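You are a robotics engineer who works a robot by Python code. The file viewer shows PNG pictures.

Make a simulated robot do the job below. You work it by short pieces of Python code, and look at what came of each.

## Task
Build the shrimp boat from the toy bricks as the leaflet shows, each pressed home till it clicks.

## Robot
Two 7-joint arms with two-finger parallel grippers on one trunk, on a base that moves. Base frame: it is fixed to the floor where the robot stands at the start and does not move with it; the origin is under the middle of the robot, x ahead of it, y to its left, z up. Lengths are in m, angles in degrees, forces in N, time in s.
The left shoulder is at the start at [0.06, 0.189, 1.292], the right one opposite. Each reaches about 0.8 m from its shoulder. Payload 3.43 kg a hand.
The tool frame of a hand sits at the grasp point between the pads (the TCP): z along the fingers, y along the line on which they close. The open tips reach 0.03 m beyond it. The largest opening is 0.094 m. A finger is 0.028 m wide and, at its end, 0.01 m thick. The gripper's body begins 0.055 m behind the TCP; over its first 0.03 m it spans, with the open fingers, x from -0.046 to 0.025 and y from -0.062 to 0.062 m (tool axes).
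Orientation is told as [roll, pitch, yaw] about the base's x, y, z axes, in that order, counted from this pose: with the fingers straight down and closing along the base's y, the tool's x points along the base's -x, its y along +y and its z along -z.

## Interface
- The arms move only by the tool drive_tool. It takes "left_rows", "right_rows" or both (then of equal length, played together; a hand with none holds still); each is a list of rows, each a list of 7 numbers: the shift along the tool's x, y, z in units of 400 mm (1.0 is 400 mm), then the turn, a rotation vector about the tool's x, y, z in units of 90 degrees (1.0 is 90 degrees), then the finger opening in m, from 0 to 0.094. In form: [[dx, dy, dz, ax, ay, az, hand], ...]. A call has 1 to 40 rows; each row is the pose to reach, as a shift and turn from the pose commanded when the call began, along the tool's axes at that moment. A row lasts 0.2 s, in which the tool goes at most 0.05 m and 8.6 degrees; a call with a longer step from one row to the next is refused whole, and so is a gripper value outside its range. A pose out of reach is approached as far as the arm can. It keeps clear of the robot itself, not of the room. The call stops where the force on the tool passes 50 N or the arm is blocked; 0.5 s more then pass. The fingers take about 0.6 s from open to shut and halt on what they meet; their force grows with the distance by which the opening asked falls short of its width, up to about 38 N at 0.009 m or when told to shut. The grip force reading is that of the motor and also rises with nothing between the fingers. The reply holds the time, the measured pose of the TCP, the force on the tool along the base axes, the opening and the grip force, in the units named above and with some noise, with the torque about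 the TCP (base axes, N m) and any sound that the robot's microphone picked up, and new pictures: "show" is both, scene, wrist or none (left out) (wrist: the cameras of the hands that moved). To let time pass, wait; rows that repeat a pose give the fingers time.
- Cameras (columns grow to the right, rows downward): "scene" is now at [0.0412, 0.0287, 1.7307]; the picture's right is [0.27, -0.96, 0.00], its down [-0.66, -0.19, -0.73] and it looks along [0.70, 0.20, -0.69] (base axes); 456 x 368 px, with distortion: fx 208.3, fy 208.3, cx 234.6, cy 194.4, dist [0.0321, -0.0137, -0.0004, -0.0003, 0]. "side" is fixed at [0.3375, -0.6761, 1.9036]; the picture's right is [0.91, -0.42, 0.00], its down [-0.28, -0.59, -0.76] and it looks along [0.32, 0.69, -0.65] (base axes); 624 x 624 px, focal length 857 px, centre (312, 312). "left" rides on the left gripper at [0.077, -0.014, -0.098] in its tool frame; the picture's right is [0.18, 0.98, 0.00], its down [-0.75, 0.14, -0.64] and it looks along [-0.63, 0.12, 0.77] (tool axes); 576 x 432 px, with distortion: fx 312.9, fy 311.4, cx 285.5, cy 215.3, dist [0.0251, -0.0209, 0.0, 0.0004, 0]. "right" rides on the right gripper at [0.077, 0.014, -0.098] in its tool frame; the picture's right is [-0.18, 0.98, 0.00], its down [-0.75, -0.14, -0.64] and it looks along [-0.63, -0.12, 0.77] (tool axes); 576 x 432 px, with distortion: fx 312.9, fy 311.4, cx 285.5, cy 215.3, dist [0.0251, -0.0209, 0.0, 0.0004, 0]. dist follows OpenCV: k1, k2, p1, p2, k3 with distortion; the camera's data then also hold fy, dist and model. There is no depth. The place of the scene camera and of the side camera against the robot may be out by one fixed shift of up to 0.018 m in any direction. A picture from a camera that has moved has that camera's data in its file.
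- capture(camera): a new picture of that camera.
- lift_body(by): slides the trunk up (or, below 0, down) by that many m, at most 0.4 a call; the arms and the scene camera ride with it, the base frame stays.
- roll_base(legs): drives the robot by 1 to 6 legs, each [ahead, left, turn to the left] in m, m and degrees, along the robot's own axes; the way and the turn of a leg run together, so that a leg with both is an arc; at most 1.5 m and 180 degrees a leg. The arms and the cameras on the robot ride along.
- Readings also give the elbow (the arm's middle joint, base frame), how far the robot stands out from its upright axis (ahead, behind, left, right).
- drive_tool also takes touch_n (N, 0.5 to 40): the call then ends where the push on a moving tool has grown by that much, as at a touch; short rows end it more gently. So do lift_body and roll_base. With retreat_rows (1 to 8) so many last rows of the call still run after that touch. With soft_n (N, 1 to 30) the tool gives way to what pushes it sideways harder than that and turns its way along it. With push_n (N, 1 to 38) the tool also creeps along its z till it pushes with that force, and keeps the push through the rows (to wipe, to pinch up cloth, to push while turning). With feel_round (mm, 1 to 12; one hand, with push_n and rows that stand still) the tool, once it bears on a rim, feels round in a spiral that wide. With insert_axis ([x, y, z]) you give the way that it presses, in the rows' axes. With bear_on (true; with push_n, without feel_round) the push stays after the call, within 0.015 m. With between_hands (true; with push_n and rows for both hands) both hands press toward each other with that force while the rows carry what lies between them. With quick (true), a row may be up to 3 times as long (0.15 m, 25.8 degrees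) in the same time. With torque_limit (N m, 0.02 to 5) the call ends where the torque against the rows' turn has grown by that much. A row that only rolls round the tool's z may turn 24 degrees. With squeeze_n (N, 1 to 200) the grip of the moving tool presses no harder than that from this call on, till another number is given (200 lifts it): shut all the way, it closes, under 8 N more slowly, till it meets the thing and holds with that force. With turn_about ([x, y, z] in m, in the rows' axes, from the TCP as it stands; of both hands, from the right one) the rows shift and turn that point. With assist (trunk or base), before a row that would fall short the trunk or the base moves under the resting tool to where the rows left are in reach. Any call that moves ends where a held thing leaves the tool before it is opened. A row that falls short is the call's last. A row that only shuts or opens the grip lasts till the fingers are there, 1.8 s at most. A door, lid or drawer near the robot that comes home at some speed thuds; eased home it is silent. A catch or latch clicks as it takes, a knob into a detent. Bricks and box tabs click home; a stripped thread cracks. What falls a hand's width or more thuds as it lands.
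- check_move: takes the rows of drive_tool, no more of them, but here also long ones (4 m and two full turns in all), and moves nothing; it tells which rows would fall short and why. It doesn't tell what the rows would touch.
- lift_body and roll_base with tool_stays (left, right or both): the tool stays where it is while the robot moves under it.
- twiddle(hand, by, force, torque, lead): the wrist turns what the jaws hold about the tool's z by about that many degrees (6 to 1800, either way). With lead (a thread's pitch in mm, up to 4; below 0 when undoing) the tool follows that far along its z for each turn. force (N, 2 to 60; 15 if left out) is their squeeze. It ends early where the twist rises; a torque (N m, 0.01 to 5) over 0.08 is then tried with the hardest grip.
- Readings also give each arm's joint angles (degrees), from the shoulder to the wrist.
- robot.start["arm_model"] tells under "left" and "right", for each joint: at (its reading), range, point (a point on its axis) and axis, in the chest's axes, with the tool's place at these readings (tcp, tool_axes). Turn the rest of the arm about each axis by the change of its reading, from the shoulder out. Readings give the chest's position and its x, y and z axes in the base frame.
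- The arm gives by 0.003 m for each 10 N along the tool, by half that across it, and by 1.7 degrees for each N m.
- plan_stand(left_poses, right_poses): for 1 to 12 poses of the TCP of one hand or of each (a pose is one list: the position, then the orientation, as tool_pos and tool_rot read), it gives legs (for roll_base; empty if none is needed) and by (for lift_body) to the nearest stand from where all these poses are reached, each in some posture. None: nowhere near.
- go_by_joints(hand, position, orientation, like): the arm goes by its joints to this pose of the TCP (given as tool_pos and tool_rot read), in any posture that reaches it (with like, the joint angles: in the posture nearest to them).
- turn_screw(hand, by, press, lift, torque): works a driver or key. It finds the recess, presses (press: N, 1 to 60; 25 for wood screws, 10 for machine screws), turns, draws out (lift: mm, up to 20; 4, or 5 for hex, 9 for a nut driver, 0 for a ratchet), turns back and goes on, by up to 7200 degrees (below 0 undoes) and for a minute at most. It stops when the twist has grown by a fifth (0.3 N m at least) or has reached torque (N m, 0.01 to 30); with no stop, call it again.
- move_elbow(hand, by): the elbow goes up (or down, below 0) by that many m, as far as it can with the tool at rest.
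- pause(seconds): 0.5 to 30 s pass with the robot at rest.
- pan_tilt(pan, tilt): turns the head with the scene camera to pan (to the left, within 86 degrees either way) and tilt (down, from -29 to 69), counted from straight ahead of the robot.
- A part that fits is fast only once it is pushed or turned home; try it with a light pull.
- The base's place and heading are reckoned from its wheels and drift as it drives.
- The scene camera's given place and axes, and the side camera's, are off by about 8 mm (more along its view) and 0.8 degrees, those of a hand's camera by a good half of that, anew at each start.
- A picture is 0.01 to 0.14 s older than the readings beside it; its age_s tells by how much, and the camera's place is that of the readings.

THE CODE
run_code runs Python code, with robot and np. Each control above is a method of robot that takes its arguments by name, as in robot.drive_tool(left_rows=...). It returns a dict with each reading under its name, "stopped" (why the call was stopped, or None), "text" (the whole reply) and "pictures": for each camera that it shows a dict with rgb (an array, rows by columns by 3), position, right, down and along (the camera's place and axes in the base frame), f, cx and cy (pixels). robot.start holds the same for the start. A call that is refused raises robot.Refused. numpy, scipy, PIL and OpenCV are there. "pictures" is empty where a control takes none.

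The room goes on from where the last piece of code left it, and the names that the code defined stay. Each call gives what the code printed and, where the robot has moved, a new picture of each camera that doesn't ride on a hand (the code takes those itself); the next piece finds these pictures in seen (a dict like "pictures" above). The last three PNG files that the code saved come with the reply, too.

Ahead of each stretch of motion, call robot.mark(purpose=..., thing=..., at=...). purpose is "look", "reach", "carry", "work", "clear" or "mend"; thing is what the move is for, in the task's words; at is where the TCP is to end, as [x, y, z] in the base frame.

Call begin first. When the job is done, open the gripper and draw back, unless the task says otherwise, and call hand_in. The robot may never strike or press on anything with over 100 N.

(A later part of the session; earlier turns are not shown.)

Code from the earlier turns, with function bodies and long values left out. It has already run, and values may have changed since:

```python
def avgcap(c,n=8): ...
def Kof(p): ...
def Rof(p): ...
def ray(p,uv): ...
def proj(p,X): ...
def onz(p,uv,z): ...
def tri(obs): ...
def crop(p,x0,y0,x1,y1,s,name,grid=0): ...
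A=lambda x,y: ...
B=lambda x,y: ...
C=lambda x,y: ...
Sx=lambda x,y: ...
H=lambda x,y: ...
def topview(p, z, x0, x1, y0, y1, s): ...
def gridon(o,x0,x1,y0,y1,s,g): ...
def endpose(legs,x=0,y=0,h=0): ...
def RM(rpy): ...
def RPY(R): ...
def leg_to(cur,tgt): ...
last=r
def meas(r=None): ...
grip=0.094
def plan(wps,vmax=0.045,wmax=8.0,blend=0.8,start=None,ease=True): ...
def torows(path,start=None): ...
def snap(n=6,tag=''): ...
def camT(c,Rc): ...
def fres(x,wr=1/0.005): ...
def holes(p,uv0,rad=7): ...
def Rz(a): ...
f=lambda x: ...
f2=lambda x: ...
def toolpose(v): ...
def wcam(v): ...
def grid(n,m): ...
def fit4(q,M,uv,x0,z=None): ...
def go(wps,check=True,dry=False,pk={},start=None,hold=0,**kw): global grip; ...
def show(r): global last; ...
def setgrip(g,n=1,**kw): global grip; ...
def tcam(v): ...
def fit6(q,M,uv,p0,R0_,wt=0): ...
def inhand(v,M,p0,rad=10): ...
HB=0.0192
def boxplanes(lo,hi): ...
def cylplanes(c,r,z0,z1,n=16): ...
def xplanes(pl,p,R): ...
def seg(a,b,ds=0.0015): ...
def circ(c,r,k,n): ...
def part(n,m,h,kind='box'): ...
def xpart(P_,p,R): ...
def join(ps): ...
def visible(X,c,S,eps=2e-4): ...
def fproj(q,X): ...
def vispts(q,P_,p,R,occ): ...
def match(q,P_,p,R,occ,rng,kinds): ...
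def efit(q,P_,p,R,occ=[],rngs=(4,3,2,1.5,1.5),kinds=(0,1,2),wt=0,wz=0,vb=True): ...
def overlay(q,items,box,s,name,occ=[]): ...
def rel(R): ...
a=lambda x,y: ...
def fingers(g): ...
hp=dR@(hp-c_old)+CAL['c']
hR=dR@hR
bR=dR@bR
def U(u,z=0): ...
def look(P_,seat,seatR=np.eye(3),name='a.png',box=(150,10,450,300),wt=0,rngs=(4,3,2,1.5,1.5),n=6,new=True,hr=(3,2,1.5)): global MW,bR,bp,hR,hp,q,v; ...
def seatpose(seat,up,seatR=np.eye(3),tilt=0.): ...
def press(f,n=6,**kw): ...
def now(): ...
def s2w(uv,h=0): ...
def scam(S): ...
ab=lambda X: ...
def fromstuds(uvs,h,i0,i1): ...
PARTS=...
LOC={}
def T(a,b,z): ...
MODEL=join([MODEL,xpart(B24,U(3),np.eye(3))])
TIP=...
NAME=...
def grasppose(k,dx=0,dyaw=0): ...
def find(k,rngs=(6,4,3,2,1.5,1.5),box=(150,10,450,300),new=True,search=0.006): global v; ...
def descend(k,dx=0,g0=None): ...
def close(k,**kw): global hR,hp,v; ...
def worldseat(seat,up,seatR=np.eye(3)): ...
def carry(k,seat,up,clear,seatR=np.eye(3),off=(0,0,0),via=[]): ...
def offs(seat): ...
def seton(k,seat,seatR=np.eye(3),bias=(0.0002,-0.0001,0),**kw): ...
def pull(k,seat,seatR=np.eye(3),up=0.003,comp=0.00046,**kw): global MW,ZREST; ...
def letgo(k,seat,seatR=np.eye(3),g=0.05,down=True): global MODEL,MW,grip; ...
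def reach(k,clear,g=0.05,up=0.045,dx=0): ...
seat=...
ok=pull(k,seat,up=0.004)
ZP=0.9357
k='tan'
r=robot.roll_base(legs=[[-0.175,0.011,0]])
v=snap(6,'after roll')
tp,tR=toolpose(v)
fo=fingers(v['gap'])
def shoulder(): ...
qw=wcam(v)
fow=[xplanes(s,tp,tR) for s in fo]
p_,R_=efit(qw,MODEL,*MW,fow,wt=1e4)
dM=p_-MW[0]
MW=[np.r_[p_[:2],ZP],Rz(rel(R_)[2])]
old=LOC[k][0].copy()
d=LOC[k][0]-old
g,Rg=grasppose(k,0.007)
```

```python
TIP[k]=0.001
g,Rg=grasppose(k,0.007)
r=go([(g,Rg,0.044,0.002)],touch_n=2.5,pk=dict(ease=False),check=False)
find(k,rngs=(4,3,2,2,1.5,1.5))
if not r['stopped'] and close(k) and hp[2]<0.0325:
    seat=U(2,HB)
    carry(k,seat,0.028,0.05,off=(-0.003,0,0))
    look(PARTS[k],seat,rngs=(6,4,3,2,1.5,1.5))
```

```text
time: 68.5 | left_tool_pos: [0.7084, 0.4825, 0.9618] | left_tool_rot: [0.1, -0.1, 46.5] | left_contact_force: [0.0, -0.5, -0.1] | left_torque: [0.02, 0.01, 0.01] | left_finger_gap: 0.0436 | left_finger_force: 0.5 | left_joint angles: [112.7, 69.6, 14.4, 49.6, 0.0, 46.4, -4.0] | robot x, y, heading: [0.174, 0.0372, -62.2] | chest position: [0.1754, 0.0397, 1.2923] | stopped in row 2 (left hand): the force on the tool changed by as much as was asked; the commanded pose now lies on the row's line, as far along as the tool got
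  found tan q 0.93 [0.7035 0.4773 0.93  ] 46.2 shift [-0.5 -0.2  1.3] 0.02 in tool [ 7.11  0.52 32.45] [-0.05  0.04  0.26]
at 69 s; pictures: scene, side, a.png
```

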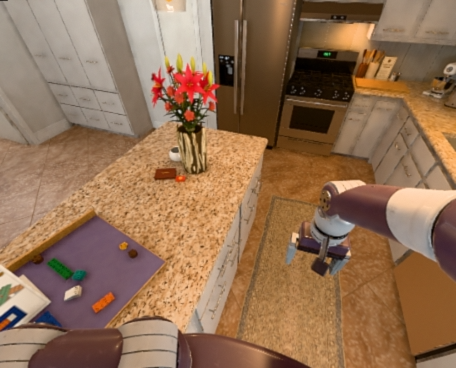

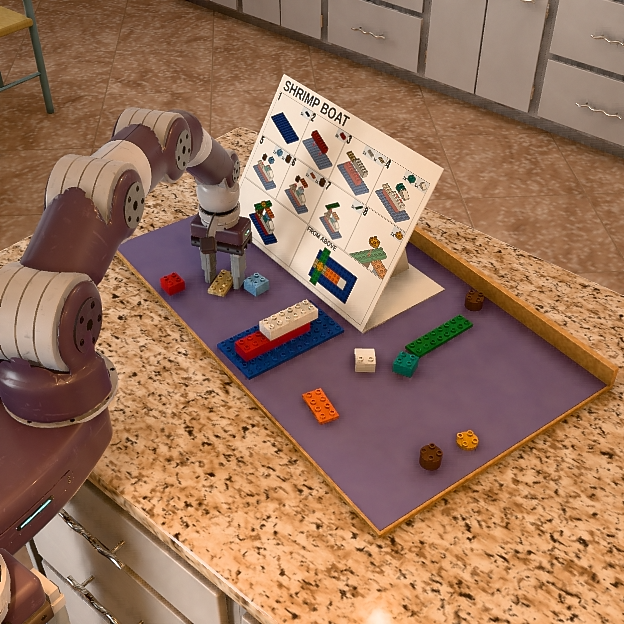

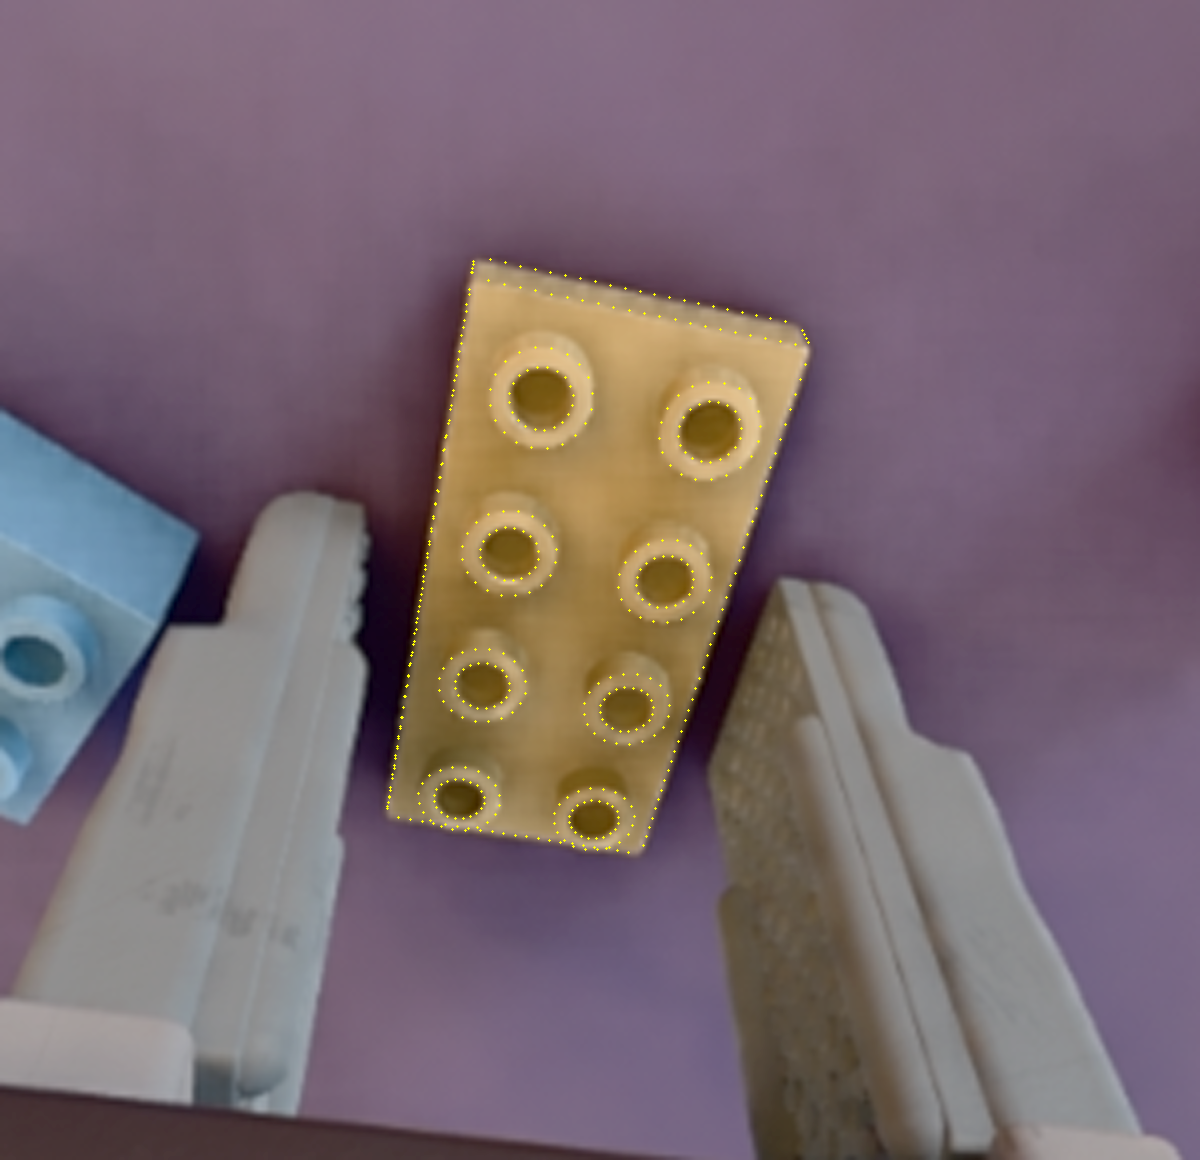

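```python
if close(k):
    seat=U(2,HB)
    carry(k,seat,0.028,0.05,off=(-0.003,0,0))
    look(PARTS[k],seat,rngs=(6,4,3,2,1.5,1.5))
```

```text
time: 69.2 | left_tool_pos: [0.7088, 0.4825, 0.9618] | left_tool_rot: [0.0, 0.2, 46.0] | left_contact_force: [-0.5, -1.5, 0.6] | left_mean force: [0.02, 0.29, 0.75] | left_torque: [-0.01, -0.03, 0.01] | left_finger_gap: 0.0309 | left_finger_force: 37.9 | left_joint angles: [112.7, 69.8, 14.2, 49.4, 0.0, 46.6, -4.4] | robot x, y, heading: [0.174, 0.0372, -62.2] | chest position: [0.1754, 0.0396, 1.2923]
  fit: 393/432 inl, med 0.20 px, bias -0.10 -0.00
  in hand [ 7.01  0.23 31.43] [-0.49 -0.62  0.55]
check 8 every row is in reach
time: 71.3 | left_tool_pos: [0.6848, 0.2873, 1.015] | left_tool_rot: [0.0, 0.1, 12.9] | left_contact_force: [-0.7, 0.3, 0.5] | left_torque: [-0.02, 0.02, -0.01] | left_finger_gap: 0.0309 | left_finger_force: 38.5 | left_joint angles: [96.6, 32.2, 34.5, 90.7, 0.0, 22.5, -21.4] | robot x, y, heading: [0.174, 0.0372, -62.2] | chest position: [0.1754, 0.0393, 1.2923]
  fit: 367/432 inl, med 0.21 px, bias -0.05 -0.03
  fit: 1004/1157 inl, med 0.17 px, bias -0.29 -0.05
  in hand [ 7.05  0.33 31.5 ] [-1.07 -0.57  0.28]  model [0.7419 0.2998 0.9354] [-0.03 -0.05 11.87] moved [ 0.1  0.6 -0.3]
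  OFFSET from seat mm [-0.46 -0.2  27.76] deg [ 1.23 -0.6   0.78]
at 71 s; pictures: scene, side, a.png
```

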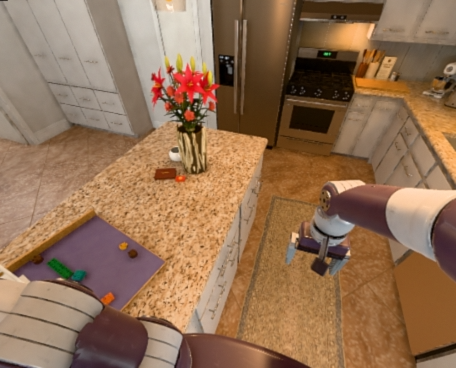

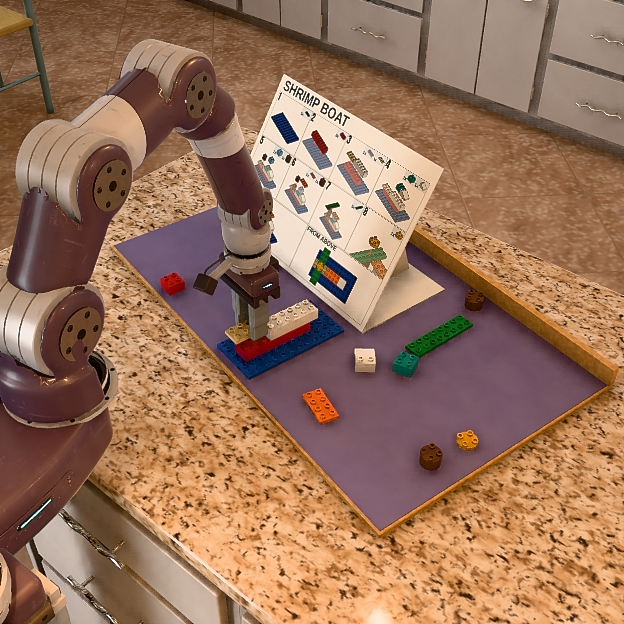

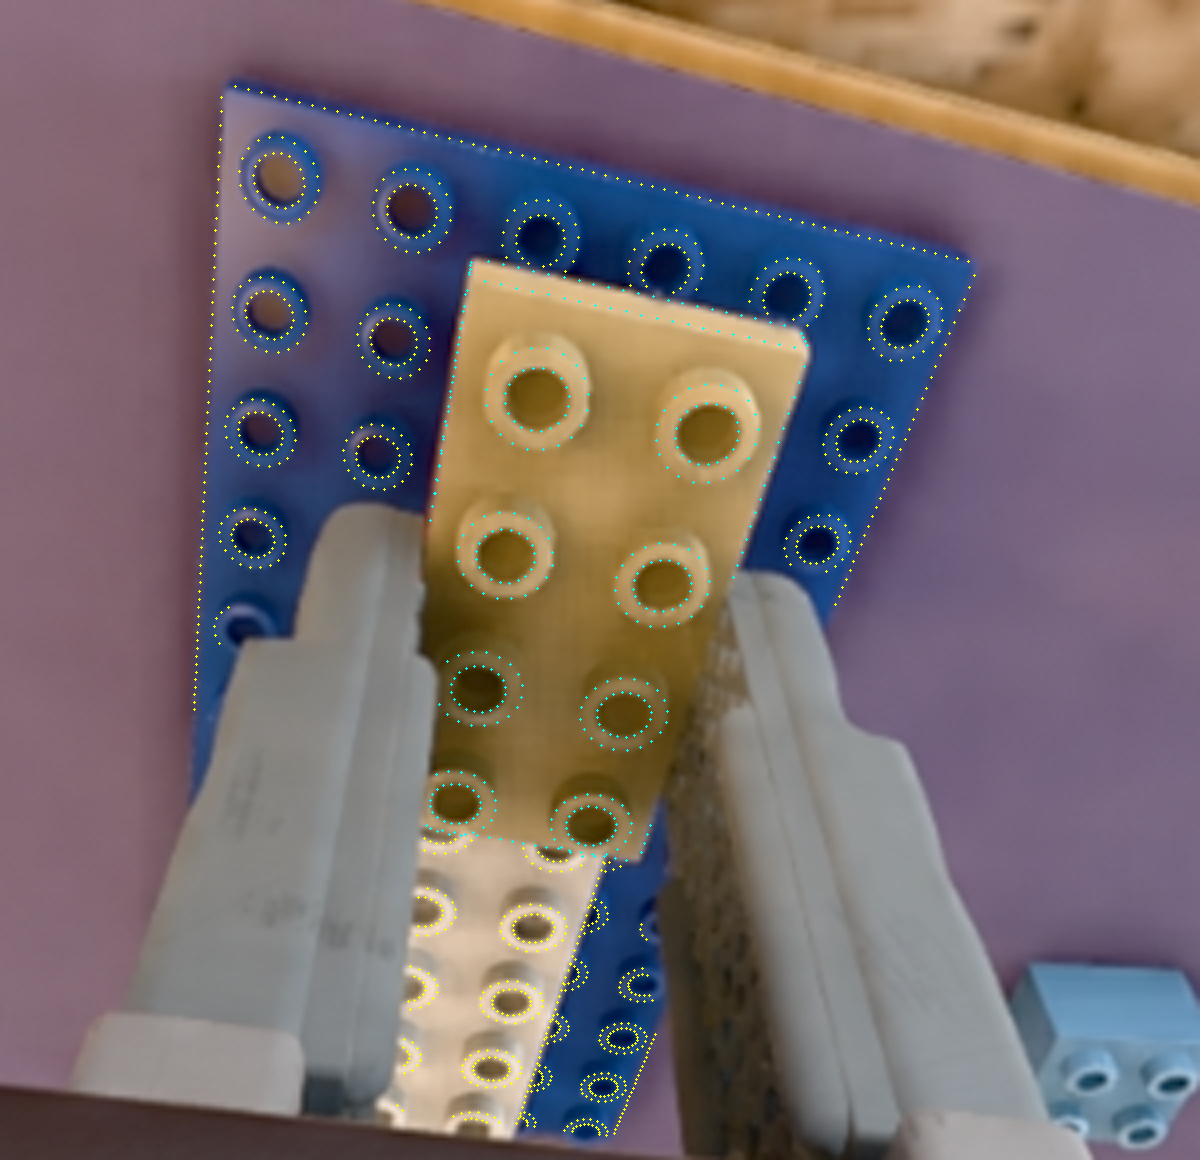

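```python
p1,R1=seatpose(seat+[-0.002,0,0],0.022); p2,_=seatpose(seat+[-0.0012,0,0],0.008)
r=go([(p1,R1,0,0.005),(p2,R1,0,0.007)],touch_n=4,pk=dict(blend=0.3))
look(PARTS[k],seat)
if not r['stopped'] and seton(k,seat,bias=(0.0001,0,0)):
    r=press(26,6); look(PARTS[k],seat)
```

```text
check 5 every row is in reach
time: 72.7 | left_tool_pos: [0.6835, 0.2851, 0.9956] | left_tool_rot: [0.2, -0.1, 11.9] | left_contact_force: [-0.9, -0.2, -0.4] | left_torque: [0.01, -0.04, 0.01] | left_finger_gap: 0.0309 | left_finger_force: 38.8 | left_joint angles: [96.5, 34.6, 35.8, 89.7, -0.3, 19.5, -22.1] | robot x, y, heading: [0.174, 0.0372, -62.2] | chest position: [0.1768, 0.0387, 1.2916]
  fit: 374/432 inl, med 0.20 px, bias -0.07 -0.01
  fit: 702/856 inl, med 0.16 px, bias -0.26 -0.05
  in hand [ 7.05  0.29 31.48] [-0.92 -0.6   0.25]  model [0.7402 0.3006 0.9358] [ 0.    0.13 11.91] moved [-1.6  0.8  0.4]
  OFFSET from seat mm [-2.61 -1.44  7.74] deg [ 1.17 -0.91 -0.29]
check 6 every row is in reach
time: 74.3 | left_tool_pos: [0.6848, 0.2871, 0.9907] | left_tool_rot: [0.2, -0.2, 11.9] | left_contact_force: [-0.2, -0.2, -0.2] | left_torque: [0.0, -0.02, 0.01] | left_finger_gap: 0.0309 | left_finger_force: 38.2 | left_joint angles: [96.5, 35.8, 35.7, 88.6, -0.2, 19.5, -22.1] | robot x, y, heading: [0.174, 0.0372, -62.2] | chest position: [0.1767, 0.0386, 1.2916] | stopped in row 5 (left hand): the force on the tool changed by as much as was asked; the commanded pose now lies on the row's line, as far along as the tool got
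  fit: 375/432 inl, med 0.21 px, bias -0.05 -0.02
  fit: 675/841 inl, med 0.18 px, bias -0.21 -0.06
  in hand [ 7.11  0.28 31.44] [-0.95 -0.39  0.23]  model [0.7411 0.2995 0.9354] [-0.02  0.18 11.74] moved [ 0.9 -1.1 -0.5]
  OFFSET from seat mm [ 0.24 -0.05  3.01] deg [ 1.22 -0.77 -0.14]
time: 75.6 | left_tool_pos: [0.6852, 0.2877, 0.987] | left_tool_rot: [0.4, -0.6, 11.9] | left_contact_force: [0.0, -1.9, 25.6] | left_mean force: [-0.56, -0.75, 18.52] | left_torque: [0.01, 0.09, 0.01] | left_finger_gap: 0.0309 | left_finger_force: 38.0 | left_joint angles: [96.5, 36.8, 35.6, 87.8, -0.5, 19.2, -21.8] | robot x, y, heading: [0.174, 0.0372, -62.2] | chest position: [0.1727, 0.0359, 1.2918]
  fit: 367/432 inl, med 0.20 px, bias -0.09 -0.03
  fit: 646/804 inl, med 0.19 px, bias -0.23 -0.07
  in hand [ 7.09  0.29 31.48] [-0.98 -0.43  0.22]  model [0.7405 0.3012 0.9352] [ 0.02 -0.04 11.87] moved [-0.7  1.7 -0.2]
  OFFSET from seat mm [ 0.33 -0.    0.59] deg [ 1.4  -1.05 -0.06]
at 76 s; pictures: scene, side, a.png
```

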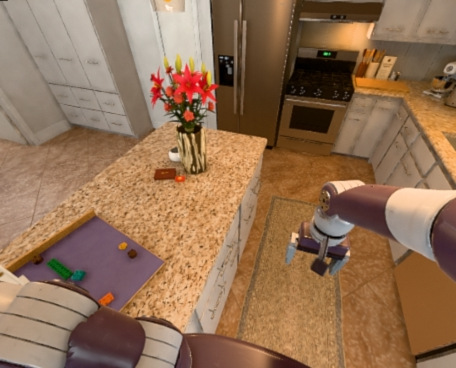

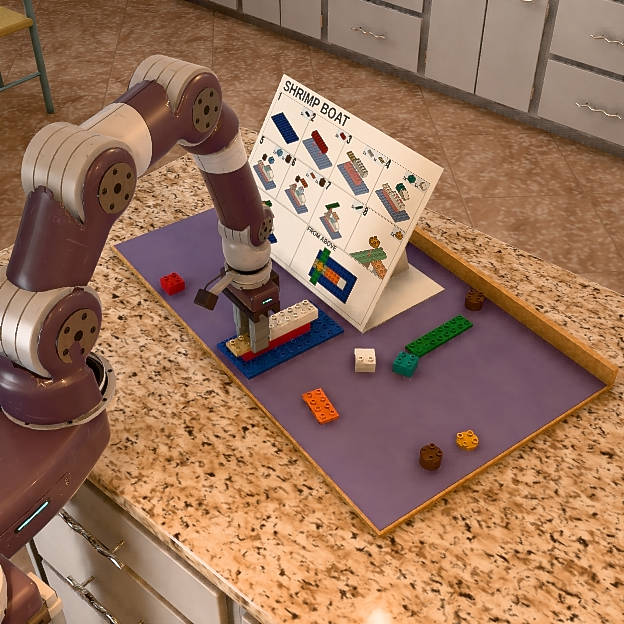

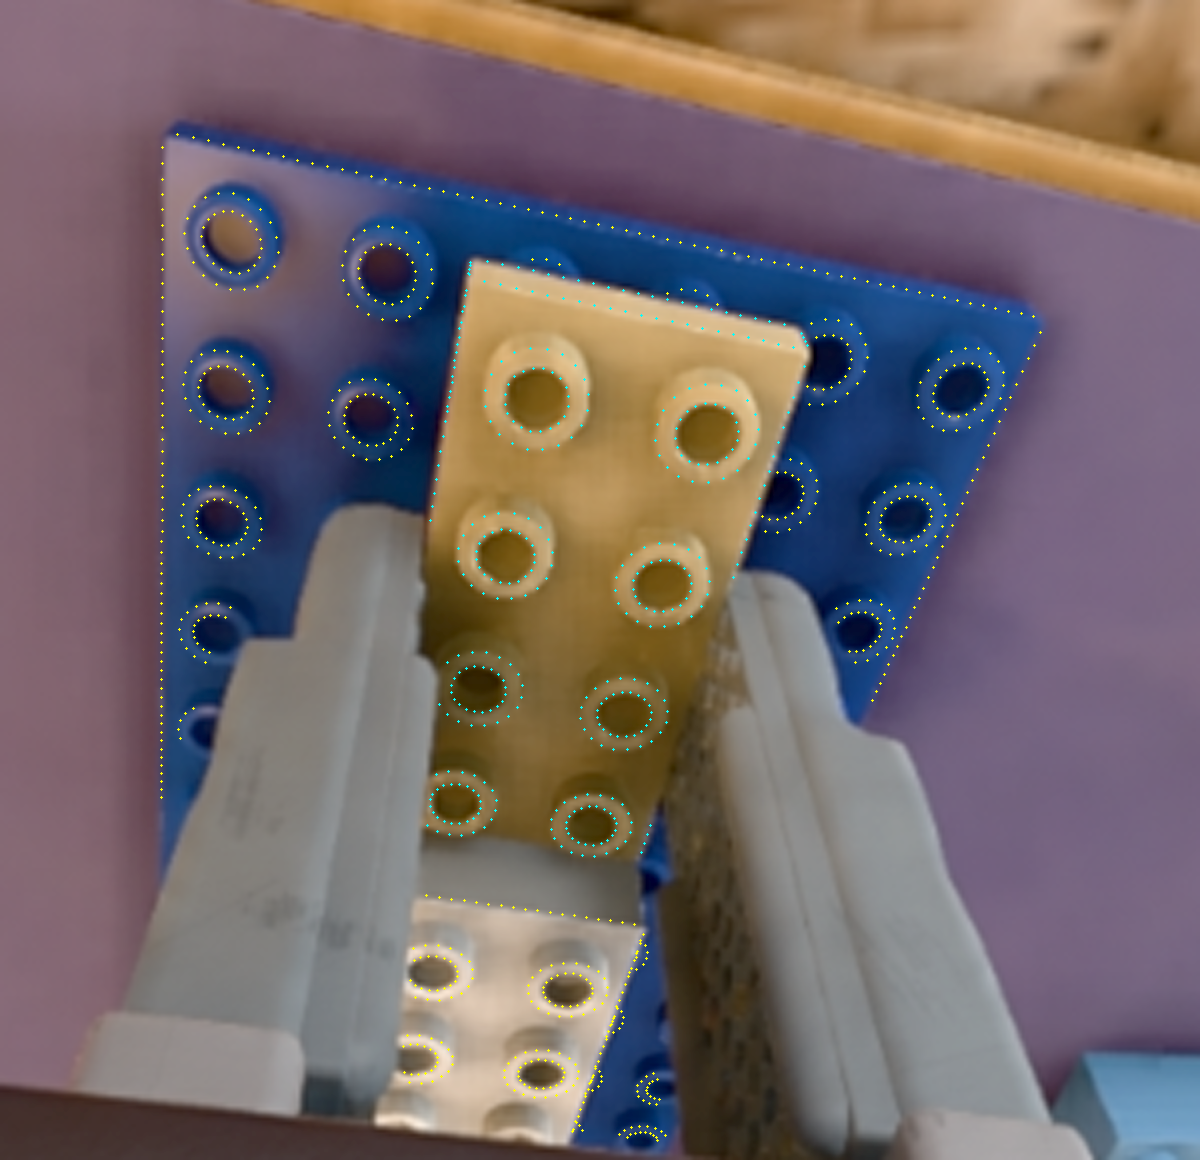

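```python
def presslevel(f,seatR=np.eye(3),n=5,gain=1.0,bias=(-0.1,-0.35)):
    e=rel(bR.T@hR@seatR.T)*[1,1,0]-np.r_[bias,0]; w=-(bR@e)*gain/90; w[2]=0
    rows=[[0,0,0,*map(float,w*min(1,(i+1)/2)),grip] for i in range(n)]
    r=robot.drive_tool(left_rows=rows,push_n=f,turn_about=[0,0,float(hp[2])]); show(r); return r
r=presslevel(32,n=4,gain=0.9); look(PARTS[k],seat)
```

```text
time: 76.6 | left_tool_pos: [0.685, 0.2882, 0.9868] | left_tool_rot: [-1.4, -0.2, 11.9] | left_contact_force: [-0.9, -2.8, 31.3] | left_mean force: [-1.04, -2.98, 30.95] | left_torque: [-0.11, 0.05, -0.03] | left_finger_gap: 0.0305 | left_finger_force: 38.3 | left_joint angles: [97.3, 37.8, 35.0, 86.7, 3.2, 21.1, -26.1] | robot x, y, heading: [0.174, 0.0372, -62.2] | chest position: [0.1721, 0.0362, 1.2919]
  fit: 374/429 inl, med 0.18 px, bias -0.09 -0.02
  fit: 640/797 inl, med 0.20 px, bias -0.19 -0.10
  in hand [ 7.03  0.28 31.56] [-1.09 -0.56  0.19]  model [0.7415 0.3006 0.9369] [ 0.06  0.   11.73] moved [ 1.  -0.6  1.7]
  OFFSET from seat mm [0.39 0.11 0.12] deg [-0.2  -0.69 -0.09]
at 77 s; pictures: scene, side, a.png
```

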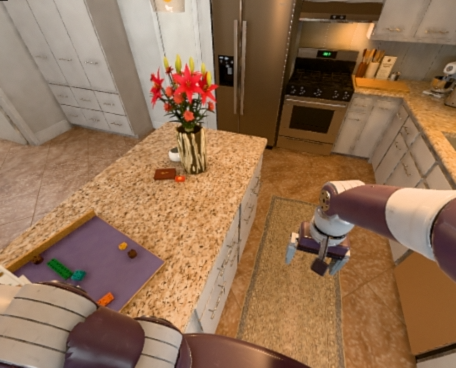

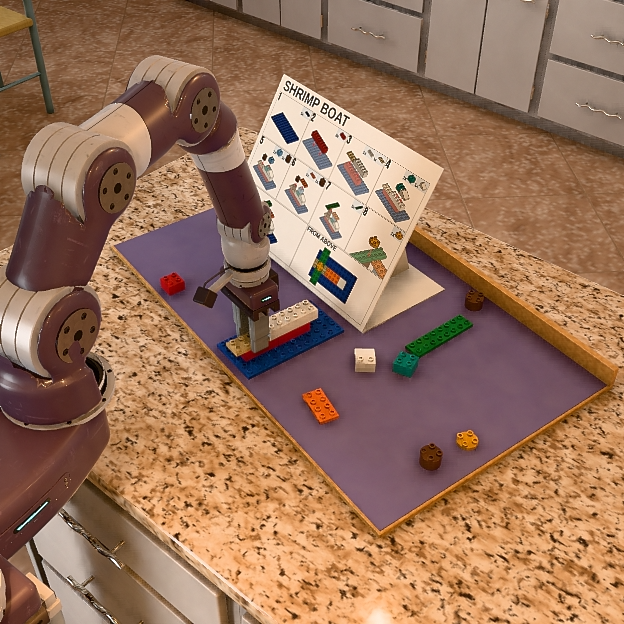

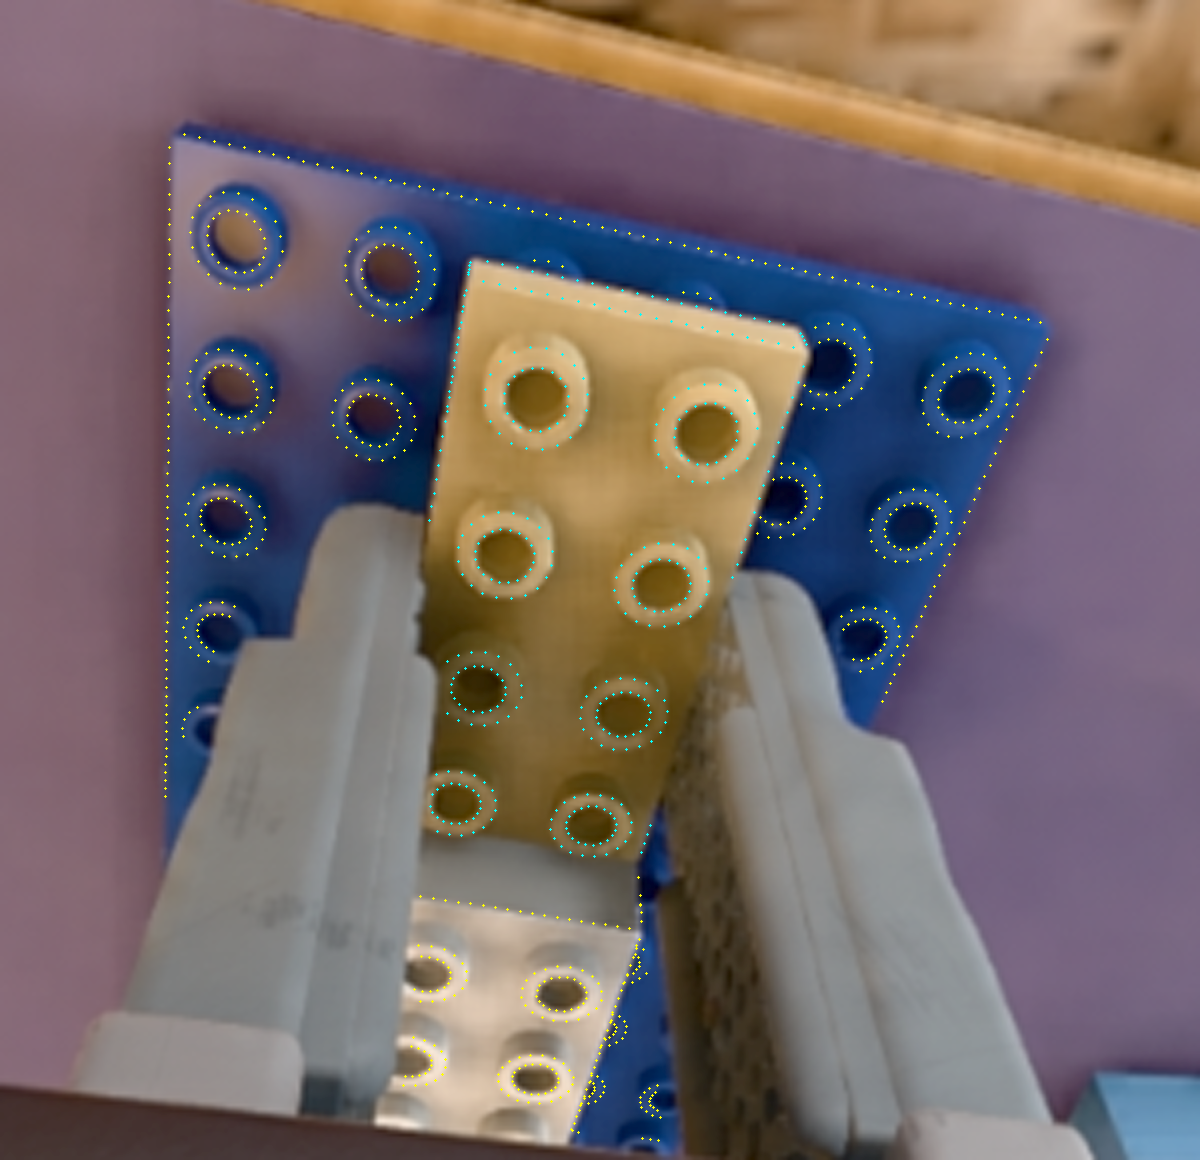

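```python
r=presslevel(36,n=4,gain=1.0,bias=(-0.1,-0.15)); look(PARTS[k],seat)
```

```text
time: 77.8 | left_tool_pos: [0.6852, 0.2875, 0.9857] | left_tool_rot: [-0.8, 0.2, 11.9] | left_contact_force: [-1.8, -2.1, 35.8] | left_mean force: [-1.89, -2.42, 35.14] | left_torque: [-0.13, 0.14, -0.05] | left_finger_gap: 0.0306 | left_finger_force: 38.2 | left_joint angles: [97.1, 38.1, 34.8, 86.4, 2.1, 21.4, -24.9] | robot x, y, heading: [0.174, 0.0372, -62.2] | chest position: [0.1725, 0.0373, 1.2927] | heard: click
  fit: 379/432 inl, med 0.20 px, bias -0.09 -0.03
  fit: 630/783 inl, med 0.18 px, bias -0.19 -0.09
  in hand [ 7.03  0.3  31.57] [-1.02 -0.52  0.17]  model [0.7411 0.2996 0.9356] [ 0.07  0.05 11.78] moved [-0.4 -1.  -1.3]
  OFFSET from seat mm [ 0.38  0.06 -0.49] deg [ 0.08 -0.4  -0.12]
at 78 s; pictures: scene, side, a.png
```

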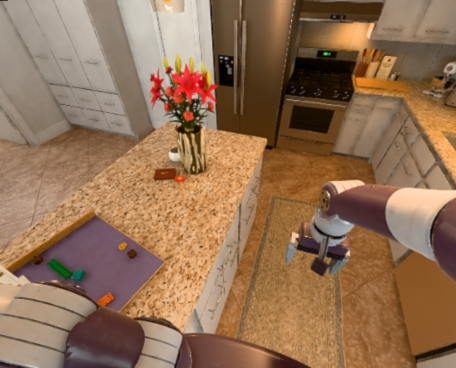

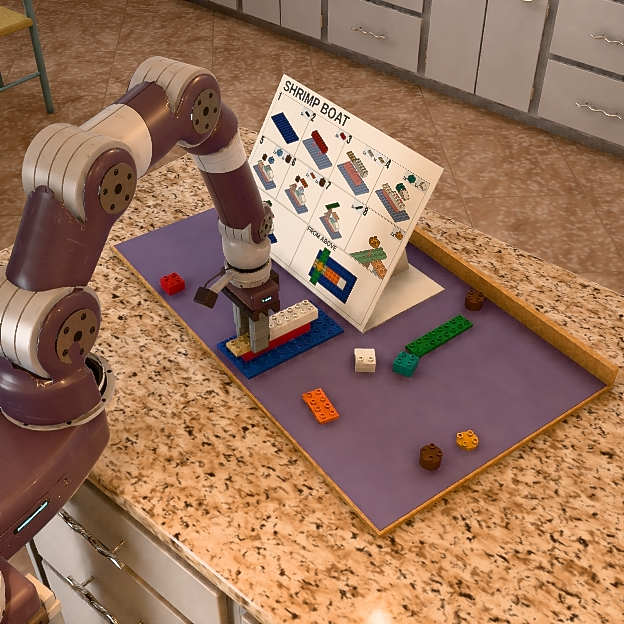

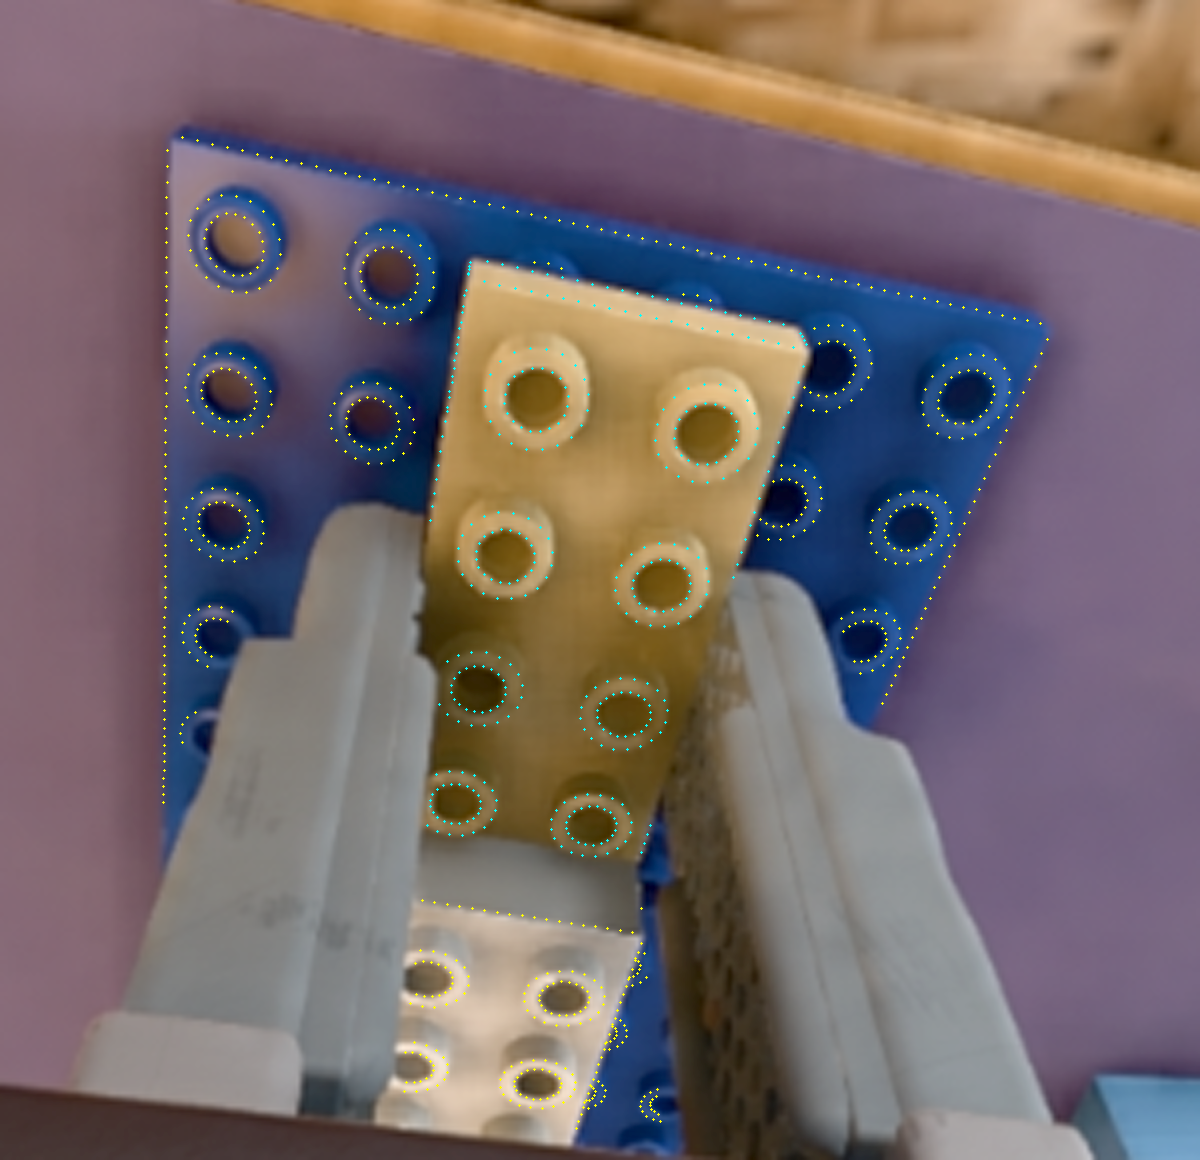

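```python
MW[0][2]=ZP
ok=pull(k,seat,up=0.002,comp=0.00047); print(ok)
if offs(seat)[2]<0.3:
    letgo(k,seat,down=MW[0][2]-ZP>0.0003)
    for kk in ['teal','slope','brown1','orange','brown2','green','yellow']: LOC[kk]=(LOC[kk][0]+[0.002,-0.002,0],LOC[kk][1])
    TIP.update(slope=0.0045,teal=0.006,lblue=0.006,brown1=0.006,brown2=0.006)
    k='slope'; reach(k,0.06,g=0.046)
```

```text
time: 79.1 | left_tool_pos: [0.6848, 0.2873, 0.9906] | left_tool_rot: [-1.1, 0.9, 12.0] | left_contact_force: [-0.1, 0.0, -0.9] | left_torque: [-0.01, 0.06, 0.03] | left_finger_gap: 0.0306 | left_finger_force: 37.8 | left_joint angles: [97.1, 36.6, 34.9, 87.8, 1.7, 22.0, -24.4] | robot x, y, heading: [0.174, 0.0373, -62.2] | chest position: [0.1757, 0.0393, 1.2923]
  fit: 379/432 inl, med 0.20 px, bias -0.09 -0.04
  fit: 620/784 inl, med 0.17 px, bias -0.18 -0.08
  in hand [ 7.08  0.28 31.49] [-1.02 -0.47  0.17]  model [0.7386 0.2983 0.9391] [-0.16  0.82 11.88] moved [-0.  0.  0.]
  OFFSET from seat mm [ 0.34  0.03 -0.41] deg [ 0.08 -0.31 -0.11]
  lifted 3.4 mm; gap -0.41
True
time: 80.2 | left_tool_pos: [0.6859, 0.2881, 0.9855] | left_tool_rot: [-0.9, 0.9, 11.9] | left_contact_force: [-0.1, -0.3, -0.2] | left_torque: [0.0, -0.01, -0.03] | left_finger_gap: 0.0498 | left_finger_force: 0.2 | left_joint angles: [96.9, 37.4, 34.9, 87.2, 1.7, 21.6, -24.3] | robot x, y, heading: [0.174, 0.0372, -62.2] | chest position: [0.176, 0.0394, 1.2924]
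check 10 every row is in reach
time: 83.4 | left_tool_pos: [0.8413, 0.198, 1.0083] | left_tool_rot: [0.2, 0.0, 64.2] | left_contact_force: [0.6, 0.0, -0.4] | left_torque: [0.02, 0.02, 0.02] | left_finger_gap: 0.0466 | left_finger_force: 0.1 | left_joint angles: [77.1, 51.9, 22.0, 66.5, -0.2, 39.6, 49.4] | robot x, y, heading: [0.174, 0.0372, -62.2] | chest position: [0.1777, 0.0371, 1.2918]
  found slope q 0.86 [0.8418 0.1957 0.9294] 63.99 shift [-0.7 -0.5 -0.2] 0.03 in tool [ 2.54 -1.73 77.85] [0.15 0.07 0.06]
at 83 s; pictures: scene, side, a.png
```

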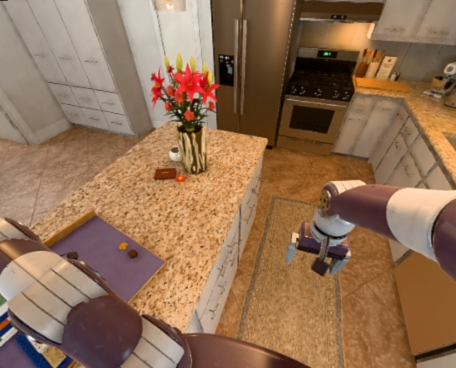

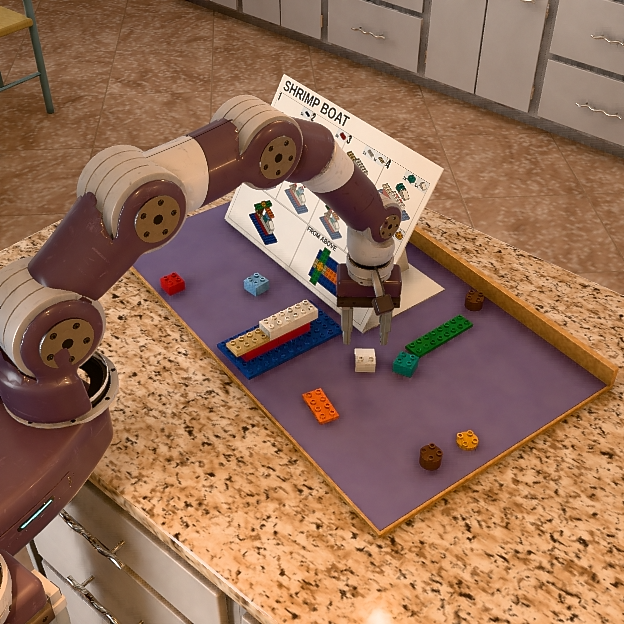

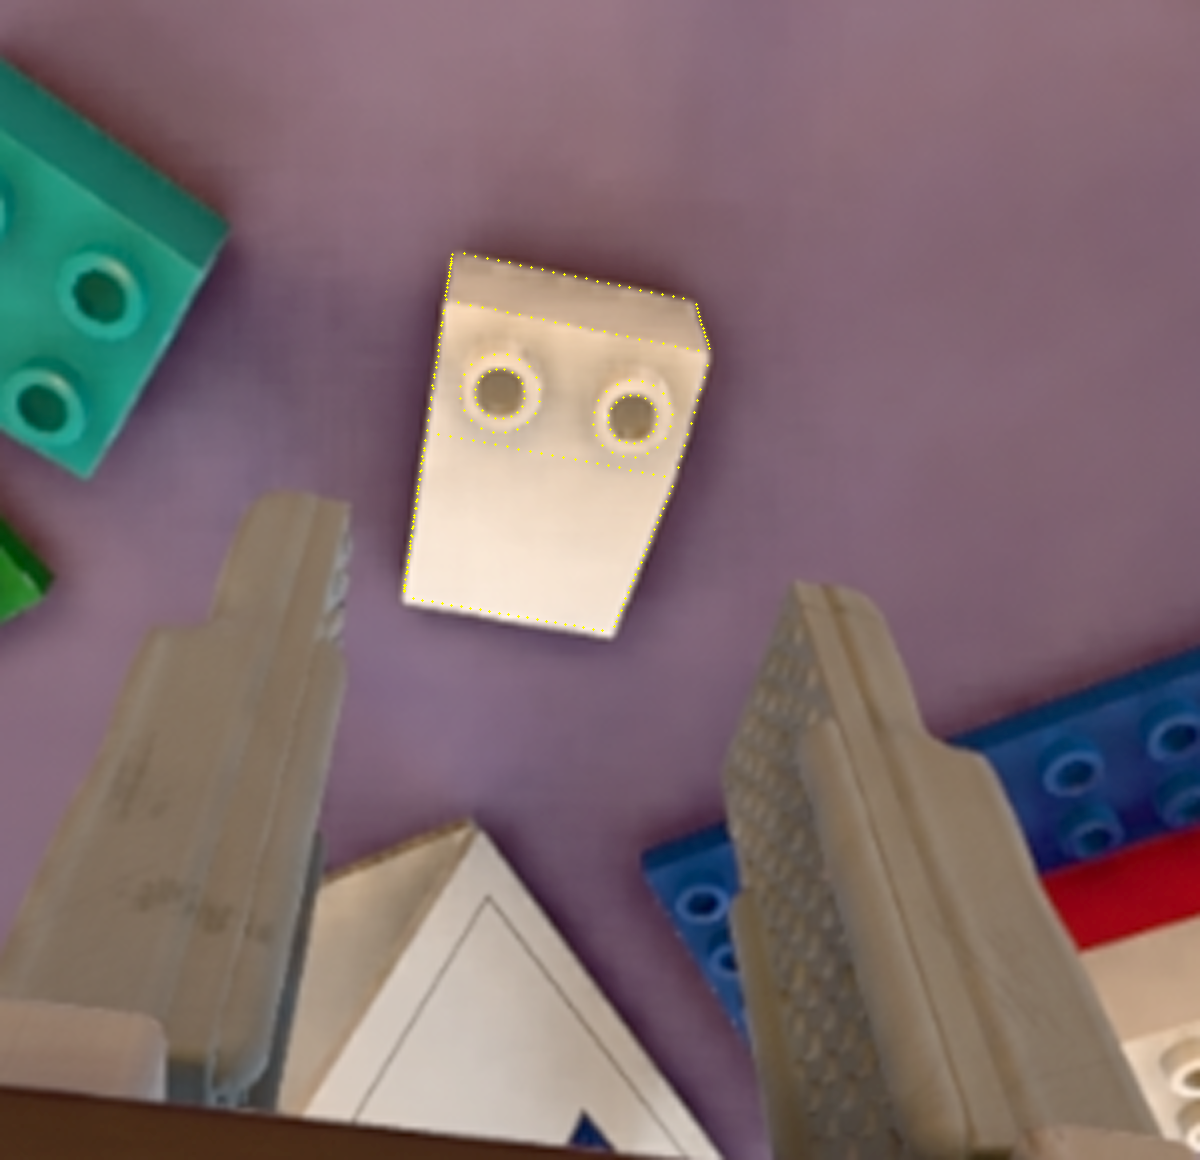

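```python
HLIP=0.0064; PARTS['slope']=part(3,2,HB,'slope'); find(k,new=False)
if descend(k) and close(k):
    seat=U(8.5,2*HB)
    carry(k,seat,0.011,0.058)
    look(PARTS[k],seat,rngs=(6,4,3,2,1.5,1.5),wt=100)
```

```text
found slope q 0.93 [0.8419 0.1958 0.9292] 63.96 shift [ 0.   0.  -0.2] -0.03 in tool [ 2.49 -1.74 78.02] [0.15 0.07 0.09]
check 4 every row is in reach
time: 84.6 | left_tool_pos: [0.8417, 0.1956, 0.9656] | left_tool_rot: [-0.1, 0.4, 64.2] | left_contact_force: [0.4, 0.1, -0.3] | left_torque: [0.0, -0.02, 0.03] | left_finger_gap: 0.0466 | left_finger_force: 0.0 | left_joint angles: [77.1, 58.0, 22.5, 62.8, 0.5, 36.6, 48.9] | robot x, y, heading: [0.174, 0.0372, -62.2] | chest position: [0.1779, 0.0371, 1.2918]
  found slope q 0.84 [0.8412 0.1946 0.9291] 64.06 shift [-0.7 -1.1 -0.1] 0.1 in tool [ 0.77 -0.07 35.66] [-0.07 -0.35  0.02]
time: 85.6 | left_tool_pos: [0.8422, 0.1961, 0.9652] | left_tool_rot: [0.0, 0.4, 64.0] | left_contact_force: [0.3, -0.4, -1.0] | left_mean force: [0.01, 0.12, 0.29] | left_torque: [-0.02, -0.01, 0.05] | left_finger_gap: 0.0305 | left_finger_force: 37.0 | left_joint angles: [77.1, 58.4, 22.3, 62.5, 0.5, 37.0, 48.9] | robot x, y, heading: [0.174, 0.0372, -62.2] | chest position: [0.1778, 0.0372, 1.2918]
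  fit: 179/204 inl, med 0.19 px, bias -0.05 -0.16
  in hand [ 0.18  0.2  34.97] [-0.02 -1.02  0.07]
check 10 every row is in reach
time: 88.2 | left_tool_pos: [0.7771, 0.3038, 1.0198] | left_tool_rot: [0.2, -0.4, 11.9] | left_contact_force: [0.2, 0.0, 0.3] | left_torque: [0.0, 0.0, 0.03] | left_finger_gap: 0.0305 | left_finger_force: 38.4 | left_joint angles: [92.0, 45.9, 24.8, 72.1, -0.1, 36.6, -17.6] | robot x, y, heading: [0.174, 0.0372, -62.2] | chest position: [0.1775, 0.0374, 1.2918]
  fit: 156/204 inl, med 0.15 px, bias -0.13 -0.06
  fit: 1001/1154 inl, med 0.19 px, bias -0.17 -0.12
  in hand [ 0.17  0.14 34.82] [ 0.04 -1.27  0.12]  model [0.7402 0.2991 0.935 ] [-0.12  0.1  11.79] moved [ 1.6  0.8 -0.7]
  OFFSET from seat mm [-2.62 -1.33 11.75] deg [ 0.29 -1.8   0.06]
at 88 s; pictures: scene, side, a.png
```

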